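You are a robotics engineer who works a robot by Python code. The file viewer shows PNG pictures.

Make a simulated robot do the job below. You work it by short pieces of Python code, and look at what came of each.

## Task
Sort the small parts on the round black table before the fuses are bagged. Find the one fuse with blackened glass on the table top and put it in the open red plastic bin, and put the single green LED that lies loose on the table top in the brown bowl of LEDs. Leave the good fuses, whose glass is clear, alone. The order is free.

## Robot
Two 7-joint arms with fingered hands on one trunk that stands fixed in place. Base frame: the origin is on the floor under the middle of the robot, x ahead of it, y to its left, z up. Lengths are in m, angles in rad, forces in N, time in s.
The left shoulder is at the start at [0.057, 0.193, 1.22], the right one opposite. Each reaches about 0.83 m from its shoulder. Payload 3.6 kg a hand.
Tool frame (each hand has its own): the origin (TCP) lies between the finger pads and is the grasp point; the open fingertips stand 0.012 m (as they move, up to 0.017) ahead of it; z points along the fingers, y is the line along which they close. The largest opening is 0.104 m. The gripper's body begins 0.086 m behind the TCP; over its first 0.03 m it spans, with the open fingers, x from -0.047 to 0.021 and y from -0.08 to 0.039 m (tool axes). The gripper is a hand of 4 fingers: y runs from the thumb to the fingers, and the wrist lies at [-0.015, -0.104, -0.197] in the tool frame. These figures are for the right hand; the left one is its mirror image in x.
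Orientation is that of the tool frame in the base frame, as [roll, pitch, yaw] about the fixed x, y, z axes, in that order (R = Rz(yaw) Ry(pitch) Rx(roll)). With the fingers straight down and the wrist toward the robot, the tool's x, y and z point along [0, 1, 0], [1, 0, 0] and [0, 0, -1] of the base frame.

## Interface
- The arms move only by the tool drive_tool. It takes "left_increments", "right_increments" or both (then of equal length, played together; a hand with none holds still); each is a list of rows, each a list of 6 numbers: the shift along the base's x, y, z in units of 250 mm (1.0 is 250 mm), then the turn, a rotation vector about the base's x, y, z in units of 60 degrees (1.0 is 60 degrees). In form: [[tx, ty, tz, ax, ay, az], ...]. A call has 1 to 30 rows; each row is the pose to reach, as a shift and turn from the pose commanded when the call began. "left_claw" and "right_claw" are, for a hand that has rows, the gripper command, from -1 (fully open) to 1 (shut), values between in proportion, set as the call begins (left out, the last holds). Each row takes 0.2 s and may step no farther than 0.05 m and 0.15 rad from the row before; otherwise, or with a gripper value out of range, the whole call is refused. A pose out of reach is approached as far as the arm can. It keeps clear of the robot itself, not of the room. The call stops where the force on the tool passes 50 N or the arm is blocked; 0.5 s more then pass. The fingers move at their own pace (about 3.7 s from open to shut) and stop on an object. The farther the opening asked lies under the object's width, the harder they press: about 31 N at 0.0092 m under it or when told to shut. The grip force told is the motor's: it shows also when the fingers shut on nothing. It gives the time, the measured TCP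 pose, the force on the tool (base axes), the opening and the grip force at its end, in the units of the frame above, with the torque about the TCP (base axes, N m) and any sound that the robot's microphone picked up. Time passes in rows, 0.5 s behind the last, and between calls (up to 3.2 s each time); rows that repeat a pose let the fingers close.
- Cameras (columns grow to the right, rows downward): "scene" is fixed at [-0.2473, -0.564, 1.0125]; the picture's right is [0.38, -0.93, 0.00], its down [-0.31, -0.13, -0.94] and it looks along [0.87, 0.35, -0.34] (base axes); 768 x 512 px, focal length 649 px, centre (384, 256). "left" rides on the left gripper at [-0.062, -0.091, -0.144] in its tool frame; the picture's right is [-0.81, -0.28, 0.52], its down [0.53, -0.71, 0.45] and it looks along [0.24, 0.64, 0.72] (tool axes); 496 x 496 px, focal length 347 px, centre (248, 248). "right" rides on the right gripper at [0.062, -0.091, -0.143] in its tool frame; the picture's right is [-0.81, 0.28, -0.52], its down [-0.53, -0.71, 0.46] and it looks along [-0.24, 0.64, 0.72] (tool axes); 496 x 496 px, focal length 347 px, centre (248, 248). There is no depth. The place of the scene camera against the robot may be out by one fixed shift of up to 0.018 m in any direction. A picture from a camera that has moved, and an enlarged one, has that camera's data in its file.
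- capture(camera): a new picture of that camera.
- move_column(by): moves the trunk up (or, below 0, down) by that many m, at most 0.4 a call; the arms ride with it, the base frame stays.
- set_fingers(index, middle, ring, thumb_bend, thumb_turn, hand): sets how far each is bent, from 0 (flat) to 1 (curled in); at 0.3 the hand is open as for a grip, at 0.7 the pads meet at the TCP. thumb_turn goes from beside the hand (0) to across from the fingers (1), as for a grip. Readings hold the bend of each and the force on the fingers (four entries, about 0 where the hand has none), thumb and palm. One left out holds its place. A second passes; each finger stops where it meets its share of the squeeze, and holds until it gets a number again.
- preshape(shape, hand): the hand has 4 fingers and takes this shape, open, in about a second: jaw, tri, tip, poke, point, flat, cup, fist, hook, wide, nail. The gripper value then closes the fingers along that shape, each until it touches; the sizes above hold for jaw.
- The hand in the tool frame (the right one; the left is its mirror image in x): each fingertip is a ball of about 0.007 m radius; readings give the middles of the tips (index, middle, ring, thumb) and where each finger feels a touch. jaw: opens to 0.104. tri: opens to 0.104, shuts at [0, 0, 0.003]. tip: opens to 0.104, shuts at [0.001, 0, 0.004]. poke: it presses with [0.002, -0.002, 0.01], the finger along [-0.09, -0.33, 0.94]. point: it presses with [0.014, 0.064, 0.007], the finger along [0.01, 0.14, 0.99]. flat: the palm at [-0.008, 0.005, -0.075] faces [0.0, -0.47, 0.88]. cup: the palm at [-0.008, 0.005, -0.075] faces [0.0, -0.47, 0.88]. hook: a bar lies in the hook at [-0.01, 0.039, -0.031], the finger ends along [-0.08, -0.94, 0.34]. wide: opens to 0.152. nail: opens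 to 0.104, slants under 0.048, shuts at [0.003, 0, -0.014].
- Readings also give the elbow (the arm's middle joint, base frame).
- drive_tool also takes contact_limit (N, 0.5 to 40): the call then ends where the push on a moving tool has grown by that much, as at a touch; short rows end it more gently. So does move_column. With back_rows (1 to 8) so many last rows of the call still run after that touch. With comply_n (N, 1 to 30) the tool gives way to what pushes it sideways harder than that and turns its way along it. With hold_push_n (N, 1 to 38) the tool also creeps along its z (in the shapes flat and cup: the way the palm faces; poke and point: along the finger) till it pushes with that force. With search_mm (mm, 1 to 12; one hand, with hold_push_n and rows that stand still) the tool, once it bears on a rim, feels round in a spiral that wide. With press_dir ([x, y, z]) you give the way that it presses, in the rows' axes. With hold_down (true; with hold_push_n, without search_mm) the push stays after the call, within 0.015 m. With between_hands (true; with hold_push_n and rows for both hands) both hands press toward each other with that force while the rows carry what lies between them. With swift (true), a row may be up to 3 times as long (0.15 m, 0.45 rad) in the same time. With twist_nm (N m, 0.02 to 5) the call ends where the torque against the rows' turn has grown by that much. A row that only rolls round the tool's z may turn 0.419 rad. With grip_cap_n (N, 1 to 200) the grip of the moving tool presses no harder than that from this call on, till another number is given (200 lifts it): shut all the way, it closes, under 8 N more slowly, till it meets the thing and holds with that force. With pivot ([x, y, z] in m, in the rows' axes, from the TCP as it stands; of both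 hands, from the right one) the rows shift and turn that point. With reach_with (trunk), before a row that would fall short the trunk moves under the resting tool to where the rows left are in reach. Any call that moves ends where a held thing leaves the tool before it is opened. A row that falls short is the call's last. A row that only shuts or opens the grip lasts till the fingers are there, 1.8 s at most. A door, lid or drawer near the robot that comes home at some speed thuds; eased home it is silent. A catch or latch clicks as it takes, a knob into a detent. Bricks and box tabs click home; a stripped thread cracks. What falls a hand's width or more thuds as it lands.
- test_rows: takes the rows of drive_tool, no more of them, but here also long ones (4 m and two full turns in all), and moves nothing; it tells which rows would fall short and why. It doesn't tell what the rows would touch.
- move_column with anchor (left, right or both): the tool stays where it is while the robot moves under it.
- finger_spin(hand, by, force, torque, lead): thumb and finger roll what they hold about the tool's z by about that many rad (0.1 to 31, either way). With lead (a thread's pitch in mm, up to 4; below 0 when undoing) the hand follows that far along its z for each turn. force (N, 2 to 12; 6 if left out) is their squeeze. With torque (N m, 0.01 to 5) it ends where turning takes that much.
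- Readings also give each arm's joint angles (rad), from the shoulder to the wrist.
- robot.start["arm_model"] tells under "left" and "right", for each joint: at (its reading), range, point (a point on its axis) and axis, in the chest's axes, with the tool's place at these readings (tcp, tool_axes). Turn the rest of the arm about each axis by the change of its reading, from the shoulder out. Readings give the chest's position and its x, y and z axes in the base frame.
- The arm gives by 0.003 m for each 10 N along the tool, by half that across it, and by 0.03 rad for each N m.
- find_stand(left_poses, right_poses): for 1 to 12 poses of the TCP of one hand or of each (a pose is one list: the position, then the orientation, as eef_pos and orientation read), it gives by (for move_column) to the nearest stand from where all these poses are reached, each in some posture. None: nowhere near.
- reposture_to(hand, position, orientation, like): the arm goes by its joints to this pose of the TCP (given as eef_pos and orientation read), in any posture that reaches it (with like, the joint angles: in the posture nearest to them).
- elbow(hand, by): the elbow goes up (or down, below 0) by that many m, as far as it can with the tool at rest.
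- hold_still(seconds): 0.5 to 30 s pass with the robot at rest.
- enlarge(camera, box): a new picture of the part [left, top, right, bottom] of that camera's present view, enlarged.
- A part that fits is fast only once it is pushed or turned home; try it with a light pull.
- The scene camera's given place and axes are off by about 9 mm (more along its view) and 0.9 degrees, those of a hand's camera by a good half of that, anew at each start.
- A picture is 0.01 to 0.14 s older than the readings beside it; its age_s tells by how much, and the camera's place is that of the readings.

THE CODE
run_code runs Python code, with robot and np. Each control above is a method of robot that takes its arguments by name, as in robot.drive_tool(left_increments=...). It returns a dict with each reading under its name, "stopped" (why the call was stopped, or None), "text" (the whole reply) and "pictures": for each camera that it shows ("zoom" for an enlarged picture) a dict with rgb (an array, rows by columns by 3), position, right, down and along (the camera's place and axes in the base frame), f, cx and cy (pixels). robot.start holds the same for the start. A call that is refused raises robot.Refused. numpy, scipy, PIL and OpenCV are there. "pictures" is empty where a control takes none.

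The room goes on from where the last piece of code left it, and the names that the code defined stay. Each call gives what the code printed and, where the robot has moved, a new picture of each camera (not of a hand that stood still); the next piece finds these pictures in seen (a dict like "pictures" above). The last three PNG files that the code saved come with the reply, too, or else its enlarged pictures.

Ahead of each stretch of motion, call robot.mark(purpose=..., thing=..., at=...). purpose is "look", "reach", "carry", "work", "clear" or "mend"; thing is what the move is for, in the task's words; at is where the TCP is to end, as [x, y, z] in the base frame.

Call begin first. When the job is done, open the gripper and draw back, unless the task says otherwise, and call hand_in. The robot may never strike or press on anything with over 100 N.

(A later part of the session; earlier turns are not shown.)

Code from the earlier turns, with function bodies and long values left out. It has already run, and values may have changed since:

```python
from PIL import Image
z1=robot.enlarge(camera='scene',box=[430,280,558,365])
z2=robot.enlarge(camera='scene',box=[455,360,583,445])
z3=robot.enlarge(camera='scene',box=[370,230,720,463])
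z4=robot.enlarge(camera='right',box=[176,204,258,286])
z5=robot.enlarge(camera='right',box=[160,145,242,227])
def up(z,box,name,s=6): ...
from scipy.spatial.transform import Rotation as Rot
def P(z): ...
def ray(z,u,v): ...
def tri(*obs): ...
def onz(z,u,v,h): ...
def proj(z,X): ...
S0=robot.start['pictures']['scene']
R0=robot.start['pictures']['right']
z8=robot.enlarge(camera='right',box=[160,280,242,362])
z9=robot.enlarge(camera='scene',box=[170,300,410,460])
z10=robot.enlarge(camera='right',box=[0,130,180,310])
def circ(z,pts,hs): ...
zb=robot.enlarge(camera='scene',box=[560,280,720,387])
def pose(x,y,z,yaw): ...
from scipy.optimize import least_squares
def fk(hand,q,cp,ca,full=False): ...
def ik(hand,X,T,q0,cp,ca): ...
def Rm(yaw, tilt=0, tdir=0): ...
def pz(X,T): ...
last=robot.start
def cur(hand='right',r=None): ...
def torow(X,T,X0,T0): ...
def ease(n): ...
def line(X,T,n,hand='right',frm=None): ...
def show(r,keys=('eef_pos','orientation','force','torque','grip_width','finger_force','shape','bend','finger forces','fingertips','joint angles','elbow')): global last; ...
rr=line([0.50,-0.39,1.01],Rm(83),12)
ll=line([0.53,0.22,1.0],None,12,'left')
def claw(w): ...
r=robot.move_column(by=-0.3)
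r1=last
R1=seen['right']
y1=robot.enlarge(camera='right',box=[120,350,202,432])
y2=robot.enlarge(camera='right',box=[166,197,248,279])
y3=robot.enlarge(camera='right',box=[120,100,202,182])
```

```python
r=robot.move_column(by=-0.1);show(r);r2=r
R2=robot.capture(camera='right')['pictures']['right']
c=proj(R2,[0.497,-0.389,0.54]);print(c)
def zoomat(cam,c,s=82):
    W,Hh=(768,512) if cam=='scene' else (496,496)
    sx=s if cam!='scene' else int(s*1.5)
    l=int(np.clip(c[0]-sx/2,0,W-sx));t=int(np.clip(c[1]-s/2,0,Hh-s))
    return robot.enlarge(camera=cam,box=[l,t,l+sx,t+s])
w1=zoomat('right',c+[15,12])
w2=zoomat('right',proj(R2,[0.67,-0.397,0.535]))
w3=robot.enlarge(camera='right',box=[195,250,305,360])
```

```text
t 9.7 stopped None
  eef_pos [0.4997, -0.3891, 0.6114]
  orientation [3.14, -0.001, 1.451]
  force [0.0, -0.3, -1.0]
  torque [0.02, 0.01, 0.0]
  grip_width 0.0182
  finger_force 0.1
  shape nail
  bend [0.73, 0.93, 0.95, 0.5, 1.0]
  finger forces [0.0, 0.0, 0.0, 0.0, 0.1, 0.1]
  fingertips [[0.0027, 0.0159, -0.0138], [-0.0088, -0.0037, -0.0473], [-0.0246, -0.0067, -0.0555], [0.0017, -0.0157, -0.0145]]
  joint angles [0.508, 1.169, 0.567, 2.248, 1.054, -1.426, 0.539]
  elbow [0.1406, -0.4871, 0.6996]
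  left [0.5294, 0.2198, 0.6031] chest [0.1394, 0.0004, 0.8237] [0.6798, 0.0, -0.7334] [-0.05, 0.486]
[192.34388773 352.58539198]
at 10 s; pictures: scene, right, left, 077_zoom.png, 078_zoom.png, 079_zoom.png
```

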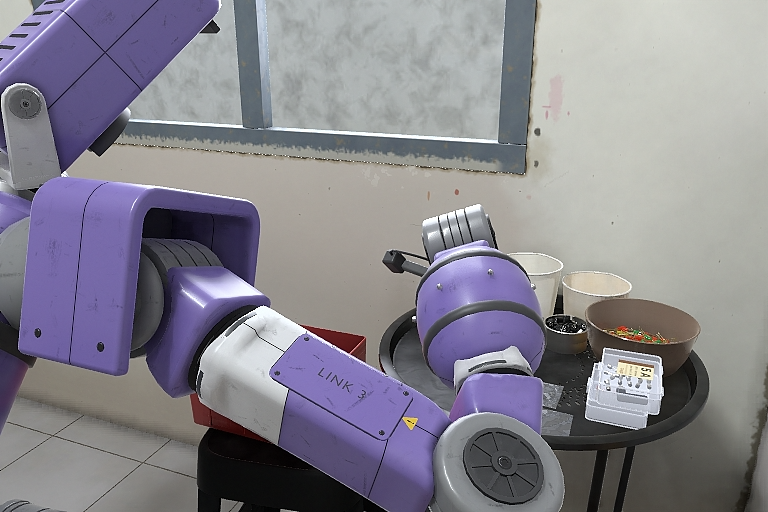

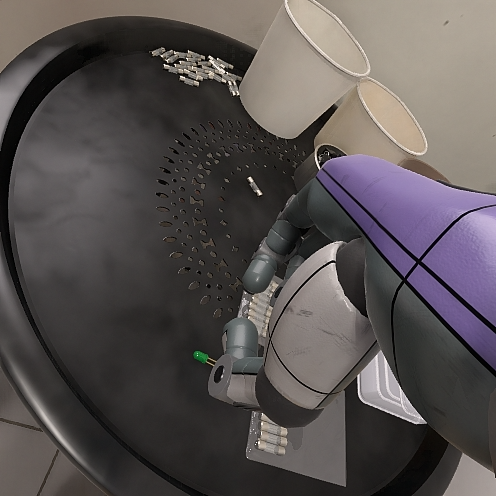

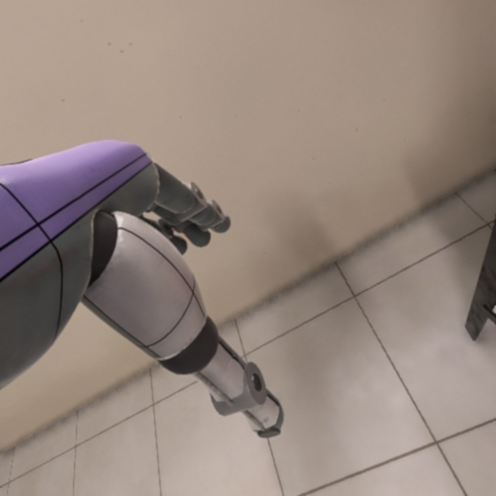

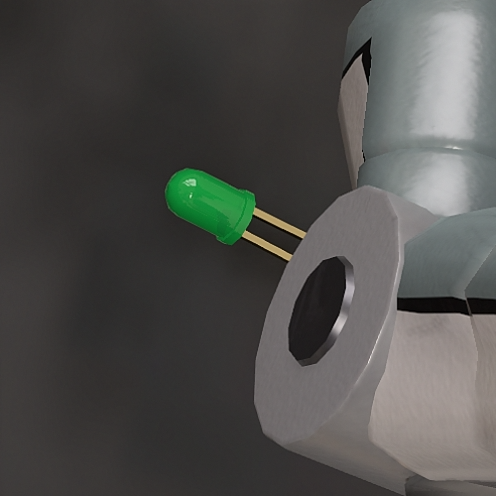

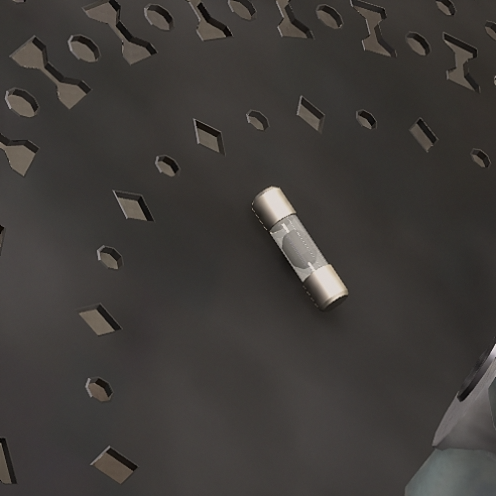

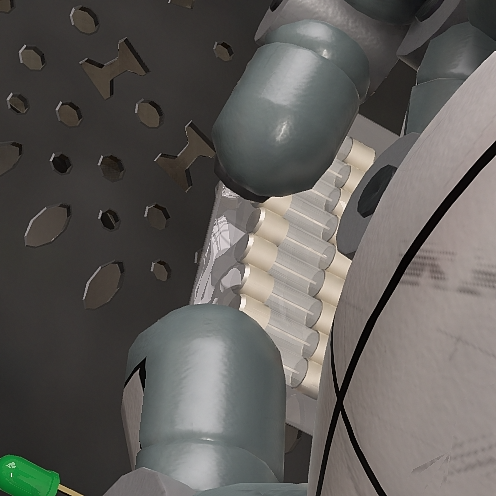

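```python
from PIL import ImageDraw
print('led',tri((y1,172,210),(w1,207,205)),tri((z8,126,199),(w1,207,205)))
print('fuse',tri((y2,245.5,252),(w2,300,248)),tri((z4,252,248.5),(w2,300,248)))
print('holes',tri((y2,267.5,125),(w2,310.5,114)),tri((y2,66,458),(w2,114,465)))
def overlay(z,r,name,pts=(),s=2):
    p=P(z);im=Image.fromarray(p['rgb']);im=im.resize((im.width*s,im.height*s),Image.LANCZOS);d=ImageDraw.Draw(im)
    X,T=cur('right',r)
    for t in (r['right_fingertips'][0],r['right_fingertips'][3]):
        W=X+T@np.array(t);u=(proj(z,W))*s;rad=0.007*p['f']/((W-p['position'])@p['along'])*s
        d.ellipse([u[0]-rad,u[1]-rad,u[0]+rad,u[1]+rad],outline='red');d.ellipse([u[0]-2,u[1]-2,u[0]+2,u[1]+2],fill='red');print(u/s,rad/s)
    for W in pts:
        u=proj(z,W)*s;d.ellipse([u[0]-3,u[1]-3,u[0]+3,u[1]+3],fill='yellow')
    im.save(name)
overlay(w3,r2,'a.png');overlay(R0,robot.start,'b.png')
for r,z in ((robot.start,R0),(r1,y1),(r2,w1)):
    X,T=cur('right',r);p=P(z);print(T.T@(p['position']-X),T.T@p['along'],T.T@p['right'])
```

```text
led (array([ 0.4868, -0.3849,  0.5669]), [0.0006, 0.0006]) (array([ 0.4844, -0.3834,  0.5678]), [0.002, 0.002])
fuse (array([ 0.6501, -0.3951,  0.5584]), [0.0008, 0.0008]) (array([ 0.6418, -0.3913,  0.5662]), [0.0018, 0.0018])
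holes (array([ 0.6821, -0.3923,  0.5558]), [0.001, 0.001]) (array([ 0.5957, -0.3777,  0.5573]), [0.0009, 0.0009])
[329.24376278 125.38202898] 61.677107530106326
[265.37469028 370.11526161] 69.75102176744296
[266.53280871 235.22691984] 11.208343474196175
[211.31133734 438.57214327] 17.09598886385596
[ 0.06363023 -0.09085716 -0.14437244] [-0.24298444  0.64459667  0.72481495] [-0.81069171  0.27535828 -0.51664176]
[ 0.06389512 -0.09229908 -0.14330929] [-0.24413979  0.64380479  0.72516308] [-0.81004389  0.2756174  -0.51745365]
[ 0.06248766 -0.09016854 -0.14448137] [-0.24395446  0.64242461  0.72648049] [-0.80973145  0.27743951 -0.51726878]
at 10 s; pictures: a.png, b.png
```

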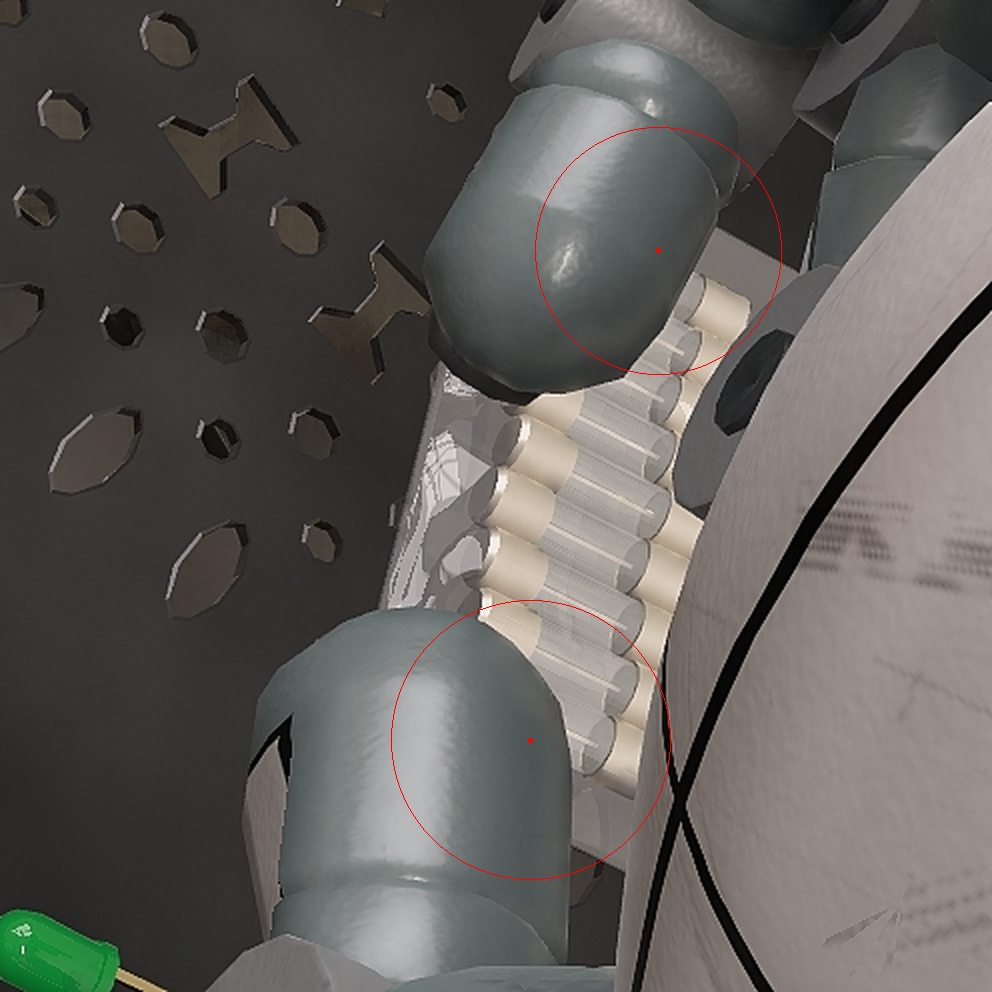

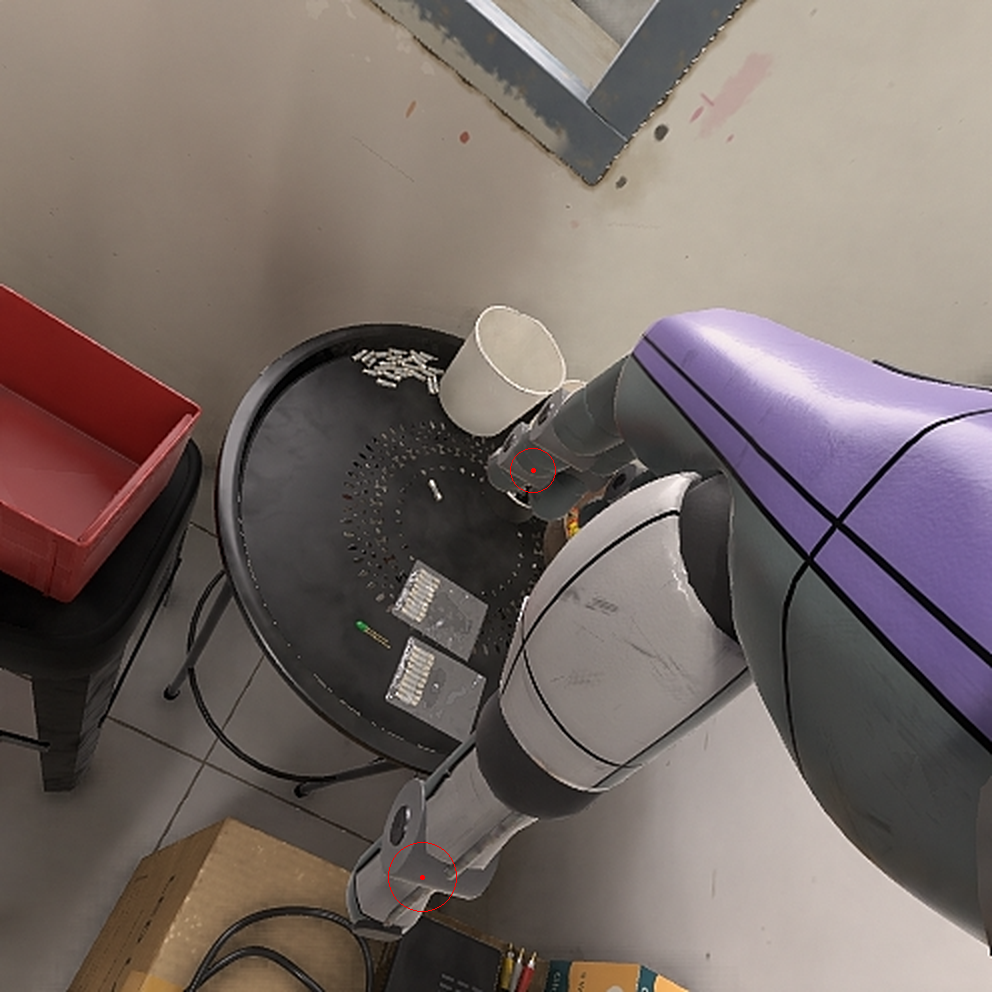

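```python
w4=robot.enlarge(camera='right',box=[150,30,232,112])
w5=robot.enlarge(camera='right',box=[150,240,232,322])
w6=robot.enlarge(camera='right',box=[240,385,350,495])
```

```text
at 10 s; pictures: 081_zoom.png, 082_zoom.png, 083_zoom.png
```

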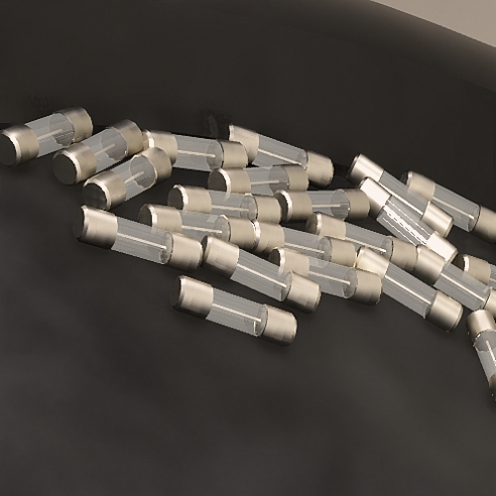

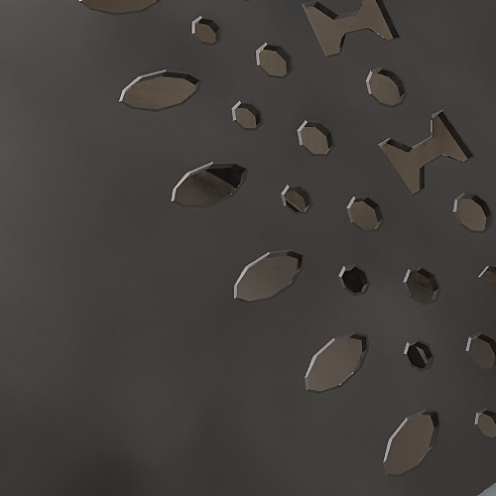

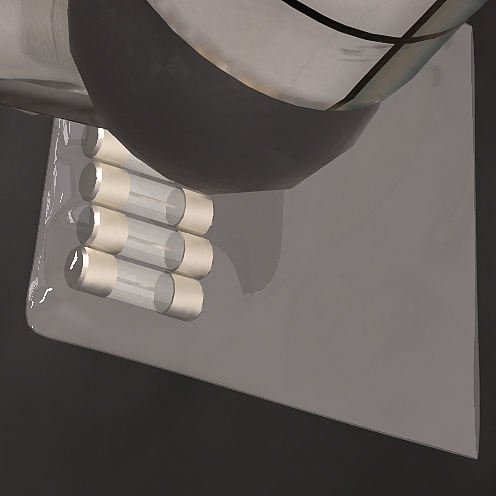

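```python
# views: name -> (reading or None for scene)
views={'S':None,'0':robot.start,'1':r1,'2':r2}
obs=[] # (point, view, pic, u, v, sigma px in that pic)
def add(n,*os,s=1.5):
    for v,z,u,w in os: obs.append((n,v,P(z),u,w,s))
names=['D1','D2','D3','D4','D5','D6','c0','c1','c2','c3','c4','c5']
A0=[(335,189),(273,179),(216.5,192),(171,228),(145,282),(141,348),(365,201),(304,181),(243.5,183),(192,207.5),(155,253),(140,314)]
A1=[(371,131),(267.5,125),(173,157),(100,228),(61,332),(66,458),(423,147.5),(319,124),(218.5,137),(133.5,188),(76,276.5),(58,393)]
A2=[(423.5,135),(310.5,114),(209,136),(133,206),(99.5,320),(114,465),(481,159),(366,119),(257,120),(167,166),(110,257.5),(99,390)]
AS=[(582,364),(497,368),(423,389),(373,421),(350,462),None,(628,366),(538,364.5),(457.5,377.5),(394.5,404),(357,440),(352,485)]
hts={}
for n,a,b,c_,d in zip(names,A0,A1,A2,AS):
    add(n,('0',z4,*a),('1',y2,*b),('2',w2,*c_));hts[n]=0
    if d: add(n,('S',z1,*d))
add('fuse',('S',z1,480,416),('0',z4,252,248.5),('1',y2,245.5,252),('2',w2,300,248));hts['fuse']=0.0026
add('led',('S',z2,132,247),('0',z8,126,199),('1',y1,172,210),('2',w1,207,205),s=2);hts['led']=0.0028
add('pile',('S',z1,215,232),('0',z5,201,282),('1',y3,211,296),('2',w4,236,310),s=2);hts['pile']=0.0026
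add('pile2',('S',z1,101,197),('0',z5,119,199),('1',y3,47,158),('2',w4,43,136),s=2);hts['pile2']=0.0026
add('lead1',('S',z2,259,291),('0',z8,208.5,263.5),('1',y1,352,303))
add('lead2',('S',z2,254,280),('0',z8,208,250),('1',y1,349,273))
add('bagf',('S',z2,364,392),('0',z8,260,421),('2',w6,134,284),s=3)
add('e1',('0',z8,214,146),('1',y1,341,49),('2',w5,411,443),s=2);hts['e1']=0
add('e2',('0',z8,184,113),('2',w5,336,363),('S',z2,193,189),s=2);hts['e2']=0
add('e3',('0',z8,158,78),('2',w5,268,276),('S',z2,151,168),s=2);hts['e3']=0
add('e4',('0',z8,135,41),('2',w5,209,185),('S',z2,113,145),s=2);hts['e4']=0
add('binfr',('S',z9,626,119),('0',z10,276,205),s=2)
add('binnr',('S',z9,488,262),('0',z10,113,393),s=3)
add('binnb',('S',z9,490,499),('0',z10,92,471),s=4)
add('dot',('S',S0,456.5,192),('0',R0,232.5,68.5),s=1)
add('win',('S',S0,526,175),('0',R0,296,92.5),s=1.5)
tipobs=[('2',P(w3),0,272,135,6),('2',P(w3),3,212,376,6)]
def pj(p,W,dp,dR,k=0,df=0):
    C=np.c_[p['right'],p['down'],p['along']]
    d=dR.T@(C.T@(W-p['position'])-dp); x=d[:2]/d[2]; x=x*(1+k*(x@x))*(1+df)
    return np.array([p['cx'],p['cy']])+p['f']*x
def ba(useK=False,verbose=True,Hprior=None):
    pn=sorted({o[0] for o in obs});vn=[v for v in views if v!='S']
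    X0=[]
    for n in pn:
        oo=[(o[2],o[3],o[4]) for o in obs if o[0]==n]
        X0.append(onz(*oo[0],0.55) if n in hts else tri(*oo)[0])
    x0=np.r_[np.zeros(16),0.55,np.zeros(6*len(vn)),np.ravel(X0)]
    def cam(x,v):
        if v=='S': return x[6:9],Rot.from_rotvec(x[9:12]).as_matrix(),x[14],x[15]
        i=17+6*vn.index(v);return x[0:3]+x[i:i+3],Rot.from_rotvec(x[3:6]+x[i+3:i+6]).as_matrix(),x[12],x[13]
    def f(x):
        Xs=x[17+6*len(vn):].reshape(-1,3);cs={v:cam(x,v) for v in views};res=[]
        for n,v,p,u,w,s in obs: res+=list((pj(p,Xs[pn.index(n)],*cs[v])-[u,w])/s)
        for v,p,i,u,w,s in tipobs:
            X,T=cur('right',views[v]);res+=list((pj(p,X+T@np.array(views[v]['right_fingertips'][i]),*cs[v])-[u,w])/(s+4))
        for n,h in hts.items(): res.append((Xs[pn.index(n)][2]-x[16]-h)/0.0003)
        res+=list(x[0:3]/0.004)+list(x[3:6]/0.007)+list(x[6:9]/0.012)+list(x[9:12]/0.012)
        res+=list(x[12:16]/(np.array([.05,.02,.05,.02]) if useK else 1e-5))
        res+=list((x[17:17+6*len(vn)].reshape(-1,6)/[.0007,.0007,.0007,.0015,.0015,.0015]).ravel())
        if Hprior: res.append((x[16]-Hprior[0])/Hprior[1])
        return np.array(res)
    s=least_squares(f,x0,x_scale=0.01);x=s.x
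    cov=np.linalg.inv(s.jac.T@s.jac);sd=np.sqrt(np.diag(cov))
    Xs=dict(zip(pn,x[17+6*len(vn):].reshape(-1,3)));SD=dict(zip(pn,sd[17+6*len(vn):].reshape(-1,3)))
    if verbose:
        print('cost',s.cost,len(s.fun)-len(x),'H',x[16].round(4),sd[16].round(4));print('hand',x[:6].round(4),'scene',x[6:12].round(4),'k',x[12:16].round(4))
        print(x[17:17+6*len(vn)].reshape(-1,6).round(4))
        for n in pn:
            if n[0] not in 'Dce': print(n,Xs[n].round(4),SD[n].round(4))
        print([(o[0],o[1],s.fun[2*i:2*i+2].round(1)) for i,o in enumerate(obs) if np.abs(s.fun[2*i:2*i+2]).max()>2.5])
    return x,Xs,{v:cam(x,v) for v in views}
xb,Xs,cams=ba(False)
_=ba(True)
```

```text
cost 1047.403645647713 127 H 0.5486 0.0031
hand [ 0.006  -0.0002  0.0025  0.0045 -0.0001  0.0022] scene [-0.0015 -0.0244 -0.0142 -0.0061 -0.0037  0.0125] k [ 0.  0.  0. -0.]
[[ 0.0004 -0.0006  0.0002 -0.0034  0.0041  0.0052]
 [-0.0008 -0.0005  0.001   0.0005  0.0023  0.0047]
 [ 0.0005  0.001  -0.0011  0.0031 -0.0064 -0.0098]]
bagf [ 0.4572 -0.4519  0.5575] [0.0018 0.0017 0.0031]
binfr [ 0.5857 -0.1886  0.5715] [0.0034 0.002  0.0039]
binnb [ 0.4415 -0.1825  0.4473] [0.0039 0.0028 0.0053]
binnr [ 0.4376 -0.1885  0.5738] [0.0031 0.0021 0.0041]
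dot [ 0.9044 -0.241   0.7344] [0.0087 0.0033 0.0046]
fuse [ 0.6631 -0.4019  0.5514] [0.0021 0.0018 0.0031]
lead1 [ 0.4926 -0.421   0.5521] [0.0018 0.0017 0.0031]
lead2 [ 0.4961 -0.4192  0.5524] [0.0018 0.0017 0.0031]
led [ 0.4955 -0.3941  0.5528] [0.0018 0.0016 0.0031]
pile [ 0.7495 -0.3062  0.5511] [0.0024 0.002  0.0031]
pile2 [ 0.7603 -0.2676  0.5512] [0.0025 0.0021 0.0031]
win [ 0.9126 -0.3669  0.7738] [0.0115 0.0035 0.0052]
[('D5', '2', array([-3.5, -3. ])), ('D5', 'S', array([2.6, 1.8])), ('D6', '0', array([2.3, 3.6])), ('D6', '1', array([2.7, 2. ])), ('D6', '2', array([-3.3, -3.1])), ('c5', '0', array([1.6, 2.8])), ('c5', '2', array([-3.2, -3.6])), ('led', 'S', array([6.3, 4.7])), ('led', '0', array([2.4, 5.1])), ('led', '1', array([4.3, 5.2])), ('led', '2', array([-7.6, -7. ])), ('pile', '2', array([2.6, 1.4])), ('pile2', '0', array([-2.8, -0.8])), ('pile2', '2', array([3.9, 1.6])), ('bagf', '0', array([2.6, 2.4])), ('bagf', '2', array([-2.8, -0.1])), ('e1', '0', array([-5.3, -5. ])), ('e1', '1', array([-12.3, -12.3])), ('e1', '2', array([12.1, 11.2])), ('e2', '0', array([-5.8, -9.1])), ('e2', '2', array([7. , 3.9])), ('e2', 'S', array([-7.7, -1.6])), ('e3', '0', array([ -5.3, -10.1])), ('e3', '2', array([6.2, 4.7])), ('e3', 'S', array([-6.8, -2.4])), ('e4', '0', array([ -4.5, -10.8])), ('e4', '2', array([5. , 5.2])), ('e4', 'S', array([-5.6, -2.9]))]
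cost 1034.50357306439 127 H 0.5489 0.0031
hand [ 0.0062  0.001  -0.0008  0.0052 -0.0033  0.0068] scene [-0.0001 -0.019   0.0103 -0.0048 -0.0007  0.0145] k [ 0.0275  0.031   0.0617 -0.0037]
[[ 0.0003 -0.0002 -0.0001 -0.0041  0.0041  0.0053]
 [-0.001  -0.0003  0.001  -0.0003  0.0019  0.0046]
 [ 0.0009  0.0005 -0.0009  0.0046 -0.0061 -0.0096]]
bagf [ 0.4591 -0.4497  0.5586] [0.002  0.0018 0.0031]
binfr [ 0.5869 -0.1937  0.5707] [0.0035 0.0026 0.0039]
binnb [ 0.4465 -0.1877  0.4509] [0.0041 0.0032 0.0055]
binnr [ 0.4417 -0.1931  0.5734] [0.0032 0.0026 0.0041]
dot [ 0.8893 -0.2485  0.7325] [0.0086 0.0036 0.005 ]
fuse [ 0.661  -0.402   0.5517] [0.0022 0.0018 0.0031]
lead1 [ 0.4941 -0.42    0.5529] [0.0019 0.0016 0.0031]
lead2 [ 0.4974 -0.4183  0.5532] [0.0019 0.0016 0.0031]
led [ 0.4968 -0.3938  0.5532] [0.0019 0.0016 0.0031]
pile [ 0.7452 -0.3096  0.5514] [0.0029 0.0022 0.0031]
pile2 [ 0.7558 -0.2725  0.5514] [0.0031 0.0024 0.0031]
win [ 0.8981 -0.3697  0.7695] [0.0112 0.0034 0.0055]
[('D5', '2', array([-3.6, -2.5])), ('D6', '0', array([2.3, 3.5])), ('D6', '1', array([2.9, 1.6])), ('D6', '2', array([-3.5, -2.8])), ('c4', '2', array([-2.6, -1.8])), ('c5', '0', array([1.5, 2.7])), ('c5', '2', array([-3.4, -3.2])), ('led', 'S', array([6.2, 5.4])), ('led', '0', array([2.2, 5.7])), ('led', '1', array([4.1, 5.8])), ('led', '2', array([-7.4, -7.9])), ('pile', '2', array([2.5, 0.7])), ('pile2', '2', array([3.5, 0.5])), ('bagf', '2', array([-2.8, -0.1])), ('e1', '0', array([-5.3, -4.5])), ('e1', '1', array([-12.2, -12.1])), ('e1', '2', array([12.1, 11. ])), ('e2', '0', array([-5.9, -8.7])), ('e2', '2', array([7.1, 3.7])), ('e2', 'S', array([-7.6, -1.1])), ('e3', '0', array([-5.5, -9.8])), ('e3', '2', array([6.4, 4.5])), ('e3', 'S', array([-6.9, -2.1])), ('e4', '0', array([ -4.7, -10.7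])), ('e4', '2', array([5.3, 5.1])), ('e4', 'S', array([-5.8, -2.7]))]
at 10 s; pictures: none, as the robot has not moved
```

```python
obs=[o for o in obs if not(o[0][0]=='e' and o[1]=='2')]
add('e2',('2',w5,411,443),s=2);add('e3',('2',w5,336,363),s=2);add('e4',('2',w5,268,276),s=2)
xb,Xs,cams=ba(False)
_=ba(True)
```

```text
cost 9.929876898246487 125 H 0.5558 0.003
hand [ 0.0041 -0.001  -0.     -0.0026  0.0121 -0.0012] scene [ 0.0037 -0.0114 -0.0052  0.0057 -0.0073  0.002 ] k [ 0.  0. -0. -0.]
[[ 0.      0.0001  0.0001 -0.0005  0.     -0.0003]
 [ 0.0005 -0.     -0.0001  0.0003  0.0007  0.0002]
 [-0.0004 -0.0001 -0.      0.0001 -0.0002  0.    ]]
bagf [ 0.4558 -0.4533  0.5586] [0.0018 0.0018 0.003 ]
binfr [ 0.5806 -0.1938  0.5746] [0.0033 0.0021 0.0038]
binnb [ 0.4368 -0.1905  0.4536] [0.0038 0.0028 0.0051]
binnr [ 0.4346 -0.1939  0.5748] [0.003  0.0022 0.004 ]
dot [ 0.8907 -0.2434  0.7396] [0.0081 0.0033 0.0044]
fuse [ 0.6563 -0.4036  0.5583] [0.002  0.0019 0.003 ]
lead1 [ 0.4889 -0.4238  0.5564] [0.0018 0.0017 0.003 ]
lead2 [ 0.4924 -0.422   0.5567] [0.0018 0.0017 0.003 ]
led [ 0.4924 -0.3946  0.5586] [0.0018 0.0017 0.003 ]
pile [ 0.7398 -0.3104  0.5584] [0.0024 0.0021 0.0031]
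pile2 [ 0.7502 -0.273   0.5584] [0.0025 0.0021 0.0031]
win [ 0.9009 -0.3667  0.7786] [0.0108 0.0035 0.0049]
[]
cost 9.820993076948879 125 H 0.5558 0.003
hand [ 0.0041 -0.001  -0.0002 -0.0026  0.0119 -0.001 ] scene [ 0.0034 -0.011  -0.0032  0.0057 -0.0067  0.0016] k [ 0.0022  0.002  -0.0119  0.0009]
[[ 0.      0.0002  0.0001 -0.0006  0.     -0.0003]
 [ 0.0005 -0.     -0.0001  0.0002  0.0007  0.0002]
 [-0.0004 -0.0002 -0.      0.0002 -0.0001  0.0001]]
bagf [ 0.456  -0.4532  0.5586] [0.0019 0.0019 0.0031]
binfr [ 0.5807 -0.1942  0.5745] [0.0034 0.0027 0.0038]
binnb [ 0.4373 -0.1909  0.4534] [0.0041 0.0032 0.0054]
binnr [ 0.435  -0.1943  0.5747] [0.0032 0.0026 0.004 ]
dot [ 0.89   -0.2438  0.7392] [0.0087 0.0037 0.0049]
fuse [ 0.6561 -0.4036  0.5583] [0.0022 0.0019 0.0031]
lead1 [ 0.4891 -0.4237  0.5564] [0.0019 0.0017 0.0031]
lead2 [ 0.4925 -0.4219  0.5567] [0.0019 0.0017 0.0031]
led [ 0.4925 -0.3946  0.5586] [0.0019 0.0017 0.0031]
pile [ 0.7396 -0.3106  0.5584] [0.0029 0.0023 0.0031]
pile2 [ 0.7499 -0.2733  0.5584] [0.003  0.0025 0.0031]
win [ 0.9    -0.3668  0.7783] [0.0112 0.0035 0.0054]
[]
at 10 s; pictures: none, as the robot has not moved
```

```python
def fixcam(z,c):
    p=dict(P(z));C=np.c_[p['right'],p['down'],p['along']];p['position']=p['position']+C@c[0];C=C@c[1]
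    p['right'],p['down'],p['along']=C.T;return p
H=xb[16]
yy=fixcam(y1,cams['1'])
for a,b in [((206,214),(349,273)),((198,232),(352,303))]:
    d=onz(yy,*a,H+.0028)-onz(yy,*b,H+.0006);print('led dir',np.degrees(np.arctan2(d[1],d[0])))
s3=fixcam(z3,cams['S'])
print('rim');circ(s3,[(21,270),(60,195),(170,147),(280,134),(745,335),(700,420),(560,470),(400,468),(200,425),(70,350)],[0.575,0.58,0.585])
Tl=Rm(85.5)
G=np.array([0.4924,-0.3953,0])-Tl@np.array([0.0026,0,0]);G[2]=0.559
rows=line(G,Tl,6);t=robot.test_rows(right_increments=rows)['text'];print(G,t)
if t.startswith('every row'):
    robot.mark(purpose='reach',thing='green LED',at=[float(G[0]),float(G[1]),0.549])
    r=robot.drive_tool(right_increments=rows);show(r);r3=r
    v1=robot.enlarge(camera='right',box=[195,250,305,360])
```

```text
led dir 88.10793798019124
led dir 85.7367618742497
rim
0.575 [ 0.636 -0.448] 0.233 0.0017
0.58 [ 0.626 -0.449] 0.23 0.0017
0.585 [ 0.616 -0.45 ] 0.228 0.0017
[ 0.49219601 -0.39789199  0.559     ] every row is in reach
right fingertips at the last pose, as now bent (base frame): [[0.509, -0.397, 0.572], [0.488, -0.407, 0.605], [0.484, -0.423, 0.613], [0.477, -0.395, 0.573]]
t 11.2 stopped None
  eef_pos [0.4935, -0.3981, 0.5573]
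  orientation [-3.138, 0.0, 1.492]
  force [0.6, -0.3, 0.2]
  torque [0.02, 0.0, 0.01]
  grip_width 0.0182
  finger_force 0.1
  shape nail
  bend [0.73, 0.93, 0.95, 0.5, 1.0]
  finger forces [0.0, 0.0, 0.0, 0.0, 0.0, 0.1]
  fingertips [[0.0027, 0.0159, -0.0138], [-0.0088, -0.0037, -0.0473], [-0.0246, -0.0067, -0.0555], [0.0017, -0.0157, -0.0145]]
  joint angles [0.41, 1.049, 0.548, 2.218, 0.969, -1.318, 0.407]
  elbow [0.1201, -0.4706, 0.6687]
  left [0.5289, 0.2195, 0.5996] chest [0.1395, 0.0004, 0.8237] [0.6798, 0.0, -0.7334] [-0.05, 0.486]
   right joints allow a turn about the tool's z of [1.222, -3.491]
at 11 s; pictures: scene, right, 086_zoom.png
```

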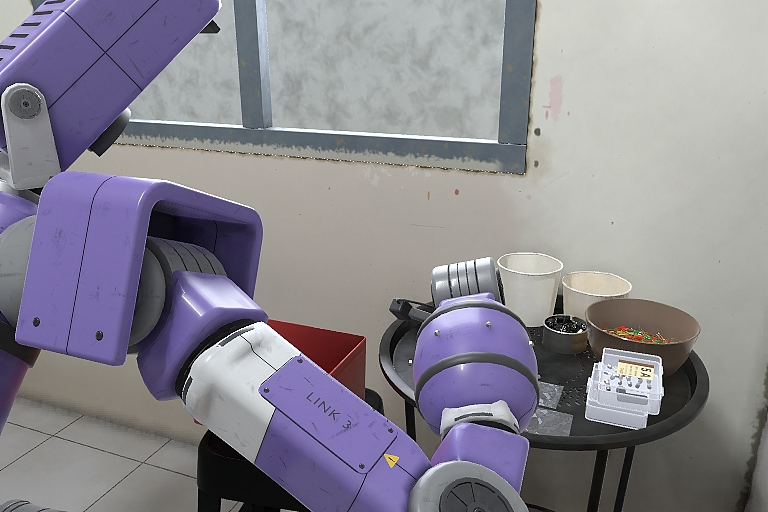

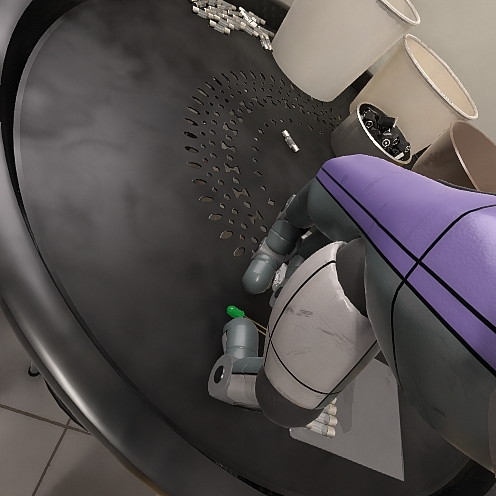

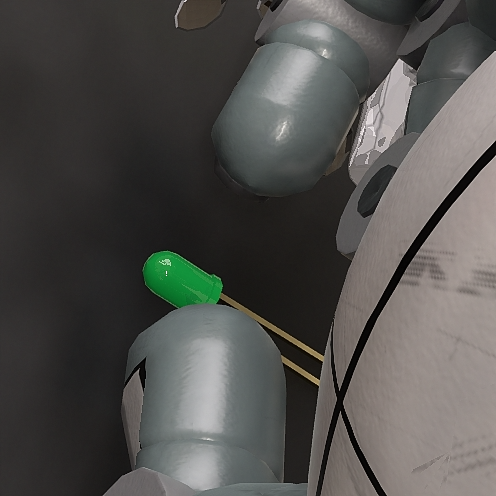

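```python
R3=seen['right'];views['3']=r3
v2=zoomat('right',(285,145))
v3=robot.enlarge(camera='right',box=[326,60,496,230])
add('led',('3',v1,180,280),s=2)
vv=fixcam(v2,(xb[0:3],Rot.from_rotvec(xb[3:6]).as_matrix()))
for n in ['fuse','D2','D3','D4','D5','D6']: print(n,proj(vv,Xs[n]).round(1))
vv=fixcam(v1,(xb[0:3],Rot.from_rotvec(xb[3:6]).as_matrix()))
print(proj(vv,Xs['led']))
W=onz(vv,180,280,H+.0028);X,T=cur();print(W,T.T@(W-X))
```

```text
fuse [272.5 235.1]
D2 [277.2 108.7]
D3 [171. 114.]
D4 [ 92.3 170.8]
D5 [ 57.5 278.4]
D6 [ 76.8 428. ]
[171.50933656 288.24301843]
[ 0.49382368 -0.39533532  0.55856503] [ 0.00278158  0.00010051 -0.0012654 ]
at 11 s; pictures: 088_zoom.png, 089_zoom.png
```

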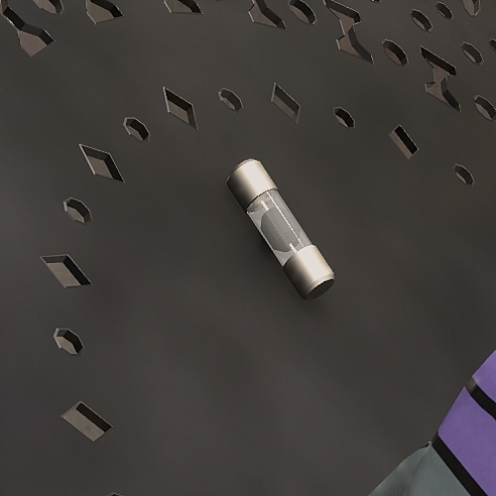

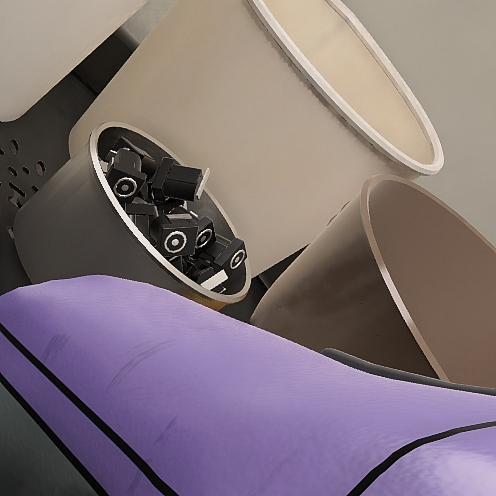

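```python
add('fuse',('3',v2,281,229))
for n,uv in dict(D1=(403,141),D2=(286,102),D3=(180,107),D4=(101,163),D5=(66,271),D6=(86,421),c0=(464,175),c1=(343.5,117),c2=(231,100),c3=(136,128),c4=(77,210),c5=(68,341)).items(): add(n,('3',v2,*uv))
dz=np.cumsum([.0025,.0025]+[.001]*11)
r=robot.drive_tool(right_increments=[[0,0,-d/0.25,0,0,0] for d in dz],contact_limit=2.5);show(r);r4=r
u1=robot.enlarge(camera='right',box=[195,250,305,360])
```

```text
t 13.9 stopped stopped in row 11 (right hand): the force on the tool changed by as much as was asked; the commanded pose now lies on the row's line, as far along as the tool got
  eef_pos [0.4932, -0.399, 0.5485]
  orientation [-3.14, 0.0, 1.49]
  force [0.1, 0.0, 1.9]
  torque [0.03, -0.01, 0.02]
  grip_width 0.0173
  finger_force 0.0
  shape nail
  bend [0.73, 0.93, 0.95, 0.5, 1.0]
  finger forces [1.9, 0.0, 0.1, 0.1, 0.1, 0.1]
  fingertips [[0.0027, 0.0159, -0.0138], [-0.0088, -0.0037, -0.0473], [-0.0246, -0.0067, -0.0555], [0.0017, -0.0157, -0.0145]]
  joint angles [0.403, 1.035, 0.529, 2.21, 0.946, -1.295, 0.401]
  elbow [0.1177, -0.4689, 0.6648]
  left [0.5289, 0.2196, 0.5995] chest [0.1394, 0.0004, 0.8237] [0.6798, 0.0, -0.7334] [-0.05, 0.486]
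   right_touch [[0.0069, 0.0128, -0.0069], None, None, None]
   right joints allow a turn about the tool's z of [1.222, -3.491]
   stopped in row 11 (right hand) the force on the tool changed by as much as was asked; the commanded pose now lies on the row's line, as far along as the tool got
at 14 s; pictures: scene, right, 091_zoom.png
```

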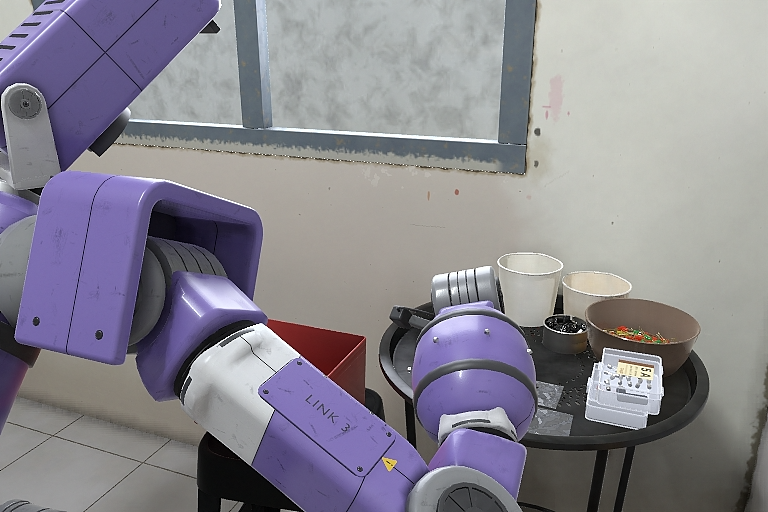

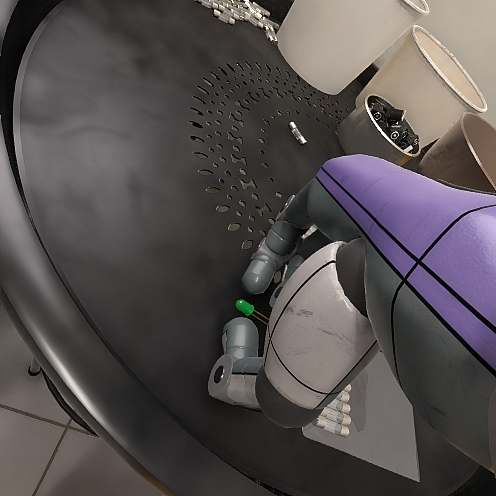

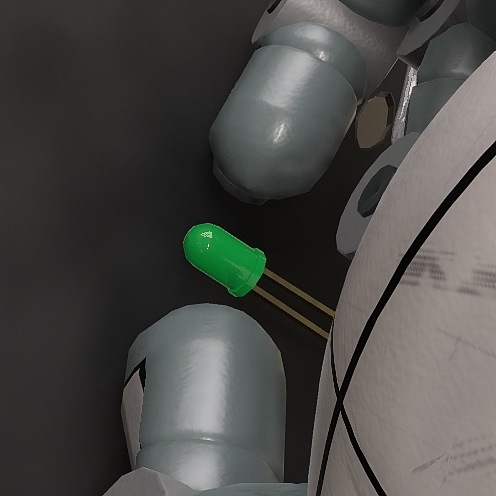

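```python
r=robot.drive_tool(right_increments=[[0]*6]*6,right_claw=1,grip_cap_n=5,hold_push_n=3);show(r);r5=r
u2=robot.enlarge(camera='right',box=[195,250,305,360])
```

```text
t 16.2 stopped None
  eef_pos [0.4933, -0.3992, 0.5487]
  orientation [-3.14, 0.0, 1.492]
  force [0.0, -0.6, 1.9]
  torque [0.01, -0.01, 0.0]
  grip_width 0.0001
  finger_force 5.7
  shape nail
  bend [0.76, 0.99, 1.0, 0.5, 1.0]
  finger forces [5.9, 0.1, 0.0, 0.0, 5.9, 0.1]
  fingertips [[0.0049, 0.0054, -0.0145], [-0.0096, -0.005, -0.0571], [-0.0249, -0.0056, -0.0641], [0.003, -0.01, -0.015]]
  joint angles [0.403, 1.037, 0.529, 2.208, 0.948, -1.295, 0.401]
  elbow [0.1177, -0.4689, 0.6648]
  left [0.5288, 0.2196, 0.5996] chest [0.1393, 0.0005, 0.8237] [0.6799, -0.0001, -0.7333] [-0.05, 0.486]
   left_mean force [-0.04, 0.02, 0.0]
   right_mean force [0.01, -0.38, 2.88]
   right_touch [[0.0037, 0.0021, -0.0078], None, None, [0.0034, -0.0041, -0.0095]]
   right joints allow a turn about the tool's z of [1.222, -3.491]
at 16 s; pictures: scene, right, 094_zoom.png
```

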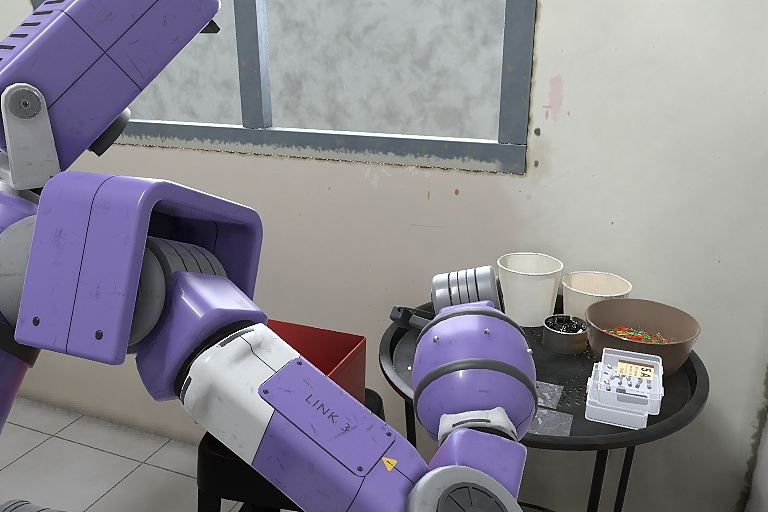

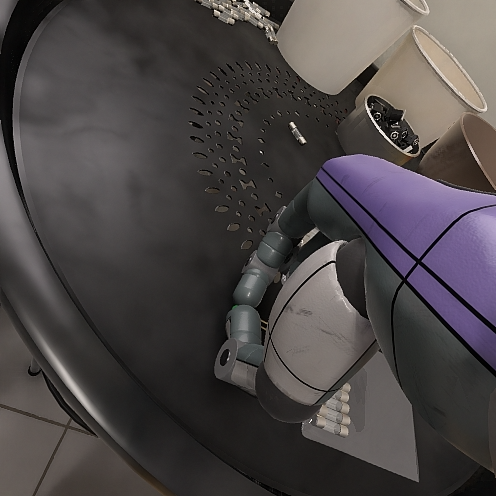

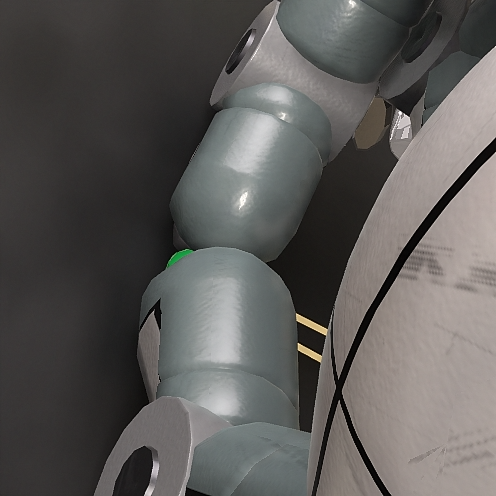

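```python
xb,Xs,cams=ba(False,Hprior=(0.5554,0.0007))
HC=(xb[0:3],Rot.from_rotvec(xb[3:6]).as_matrix());H=xb[16]
def fitcirc(sets,x0):
    def f(x):
        return [np.linalg.norm(onz(p,u,v,x[2])[:2]-x[:2])-x[3] for p,pts in sets for u,v in pts]
    def g(x):
        th=np.linspace(0,2*np.pi,1440);C=np.c_[x[0]+x[3]*np.cos(th),x[1]+x[3]*np.sin(th),np.full_like(th,x[2])];res=[]
        for p,pts in sets:
            d=C-p['position'];w=d@p['along'];U=np.c_[p['cx']+p['f']*(d@p['right'])/w,p['cy']+p['f']*(d@p['down'])/w]
            for uv in pts:
                i=np.argmin(np.linalg.norm(U[:-1]-uv,axis=1));t=U[i+1]-U[i];t/=np.linalg.norm(t);e=uv-U[i];res.append(t[0]*e[1]-t[1]*e[0])
        return res
    s=least_squares(g,x0,x_scale=0.01,diff_step=1e-4);return s.x.round(4),np.round(s.fun,1)
sb=fixcam(zb,cams['S']);s3=fixcam(z3,cams['S']);v3f=fixcam(v3,cams['3'])
print('bowl',fitcirc([(sb,[(123,160),(160,113),(230,92),(320,88),(450,106),(560,140),(640,187),(672,240),(640,279),(560,300),(460,304),(340,289),(220,250),(150,205)]),(v3f,[(364,205),(385,177),(430,197),(480,242),(378,260),(405,318),(440,372)])],[.68,-.59,.62,.078]))
print('tin',fitcirc([(s3,[(381,205),(400,188),(440,187),(476,208),(455,226),(410,225)]),(v3f,[(93,145),(110,124),(150,141),(247,275),(225,299),(170,268),(120,210)])],[.69,-.48,.59,.035]))
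print('cup',fitcirc([(s3,[(280,70),(310,53),(360,51),(410,65),(424,82),(390,96),(340,97),(295,85)]),(fixcam(R1,cams['1']),[(231,88),(245,74),(280,91),(305,130),(288,147),(250,123)])],[.77,-.41,.65,.053]))
R1f=fixcam(R1,cams['1'])
print('box top corner',tri((s3,640,372),(R1f,388,438)))
for h in (0.6,0.61): print([onz(s3,*uv,h).round(3) for uv in [(514,259),(638,279),(640,372),(501,345)]])
```

```text
cost 12.01704416158762 154 H 0.5555 0.0007
hand [ 0.0037 -0.0005  0.001  -0.0019  0.0126 -0.0017] scene [ 0.004  -0.0111 -0.0043  0.0056 -0.0072  0.0016] k [ 0.  0. -0. -0.]
[[ 0.      0.0001  0.0002 -0.0006  0.0002 -0.0002]
 [ 0.0007 -0.0002 -0.0002  0.0005  0.001   0.0004]
 [-0.0002 -0.0004 -0.0001  0.0004  0.0002  0.0002]
 [-0.0004  0.0004  0.0001 -0.0004 -0.0008 -0.0006]]
bagf [ 0.4563 -0.4535  0.5582] [0.0011 0.0011 0.001 ]
binfr [ 0.5806 -0.1943  0.5743] [0.0029 0.0016 0.0024]
binnb [ 0.4371 -0.191   0.4533] [0.0035 0.0025 0.0041]
binnr [ 0.4348 -0.1945  0.5745] [0.0026 0.0018 0.0027]
dot [ 0.8908 -0.2436  0.7391] [0.0079 0.0029 0.0034]
fuse [ 0.6564 -0.4039  0.558 ] [0.0011 0.0012 0.0007]
lead1 [ 0.4893 -0.424   0.5561] [0.001  0.001  0.0009]
lead2 [ 0.4928 -0.4222  0.5564] [0.001  0.001  0.0009]
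led [ 0.4927 -0.3948  0.5583] [0.001  0.0009 0.0007]
pile [ 0.7399 -0.3108  0.5581] [0.0015 0.0015 0.0007]
pile2 [ 0.7502 -0.2734  0.5581] [0.0017 0.0016 0.0007]
win [ 0.9011 -0.3668  0.7781] [0.0106 0.0031 0.0041]
[]
bowl (array([ 0.6789, -0.5841,  0.6295,  0.0764]), array([ 1.4,  1.9,  2.5,  1.6, -0.9, -1.7, -2.2,  2.1,  1.5, -1.4, -1.1,
       -0.2, -0.7, -1.4, -0.7, -1. , -0.9, -3.7,  0. ,  0.8, -1.5]))
tin (array([ 0.7065, -0.4774,  0.5913,  0.0335]), array([-0.8,  0.6,  2.4, -0.6, -0.9,  1.1, -0.1,  0.5, -1.1, -0.5,  0.8,
        0.2, -0.8]))
cup (array([ 0.7966, -0.4026,  0.6514,  0.0537]), array([ 0.7, -0.3,  0.6, -0.7,  0.6, -0.7,  0.4,  0.4, -1. ,  0.3, -0.3,
       -0.7,  0.6, -1.4]))
box top corner (array([ 0.5028, -0.6165,  0.6079]), [0.0018, 0.0018])
[array([ 0.628, -0.541,  0.6  ]), array([ 0.629, -0.614,  0.6  ]), array([ 0.514, -0.616,  0.6  ]), array([ 0.515, -0.543,  0.6  ])]
[array([ 0.608, -0.541,  0.61 ]), array([ 0.608, -0.613,  0.61 ]), array([ 0.496, -0.615,  0.61 ]), array([ 0.497, -0.543,  0.61 ])]
at 16 s; pictures: none, as the robot has not moved
```

```python
for uv in [(380,245),(300,230),(500,290),(400,292)]:
    print(uv,[ (h,np.linalg.norm(onz(sb,*uv,h)[:2]-[.679,-.584]).round(3)) for h in (.575,.585,.595)])
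robot.mark(purpose='carry',thing='green LED',at=[0.683,-0.58,0.595])
r=robot.drive_tool(right_increments=[[0,0,d/0.25,0,0,0] for d in (.006,.014,.022,.030,.038)]);show(r);r6=r
u3=robot.enlarge(camera='right',box=[185,250,305,370])
```

```text
(380, 245) [(0.575, np.float64(0.08)), (0.585, np.float64(0.058)), (0.595, np.float64(0.036))]
(300, 230) [(0.575, np.float64(0.086)), (0.585, np.float64(0.065)), (0.595, np.float64(0.044))]
(500, 290) [(0.575, np.float64(0.071)), (0.585, np.float64(0.052)), (0.595, np.float64(0.039))]
(400, 292) [(0.575, np.float64(0.047)), (0.585, np.float64(0.026)), (0.595, np.float64(0.008))]
t 17.6 stopped None
  eef_pos [0.494, -0.3976, 0.5855]
  orientation [-3.138, 0.002, 1.492]
  force [0.2, 0.1, -0.2]
  torque [-0.01, -0.03, -0.01]
  grip_width 0.0001
  finger_force 5.2
  shape nail
  bend [0.76, 0.99, 1.0, 0.5, 1.0]
  finger forces [3.9, 0.1, 0.1, 0.1, 4.7, 0.0]
  fingertips [[0.004, 0.0066, -0.0122], [-0.0096, -0.005, -0.0571], [-0.0249, -0.0056, -0.0641], [0.0034, -0.0094, -0.0153]]
  joint angles [0.435, 1.089, 0.602, 2.232, 1.03, -1.379, 0.424]
  elbow [0.1279, -0.476, 0.6782]
  left [0.5289, 0.2196, 0.5995] chest [0.1395, 0.0004, 0.8237] [0.6798, 0.0, -0.7334] [-0.05, 0.486]
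   right_touch [[0.0029, 0.0005, -0.009], None, None, [0.0033, -0.004, -0.0094]]
   right joints allow a turn about the tool's z of [1.047, -1.222]
at 18 s; pictures: scene, right, 097_zoom.png
```

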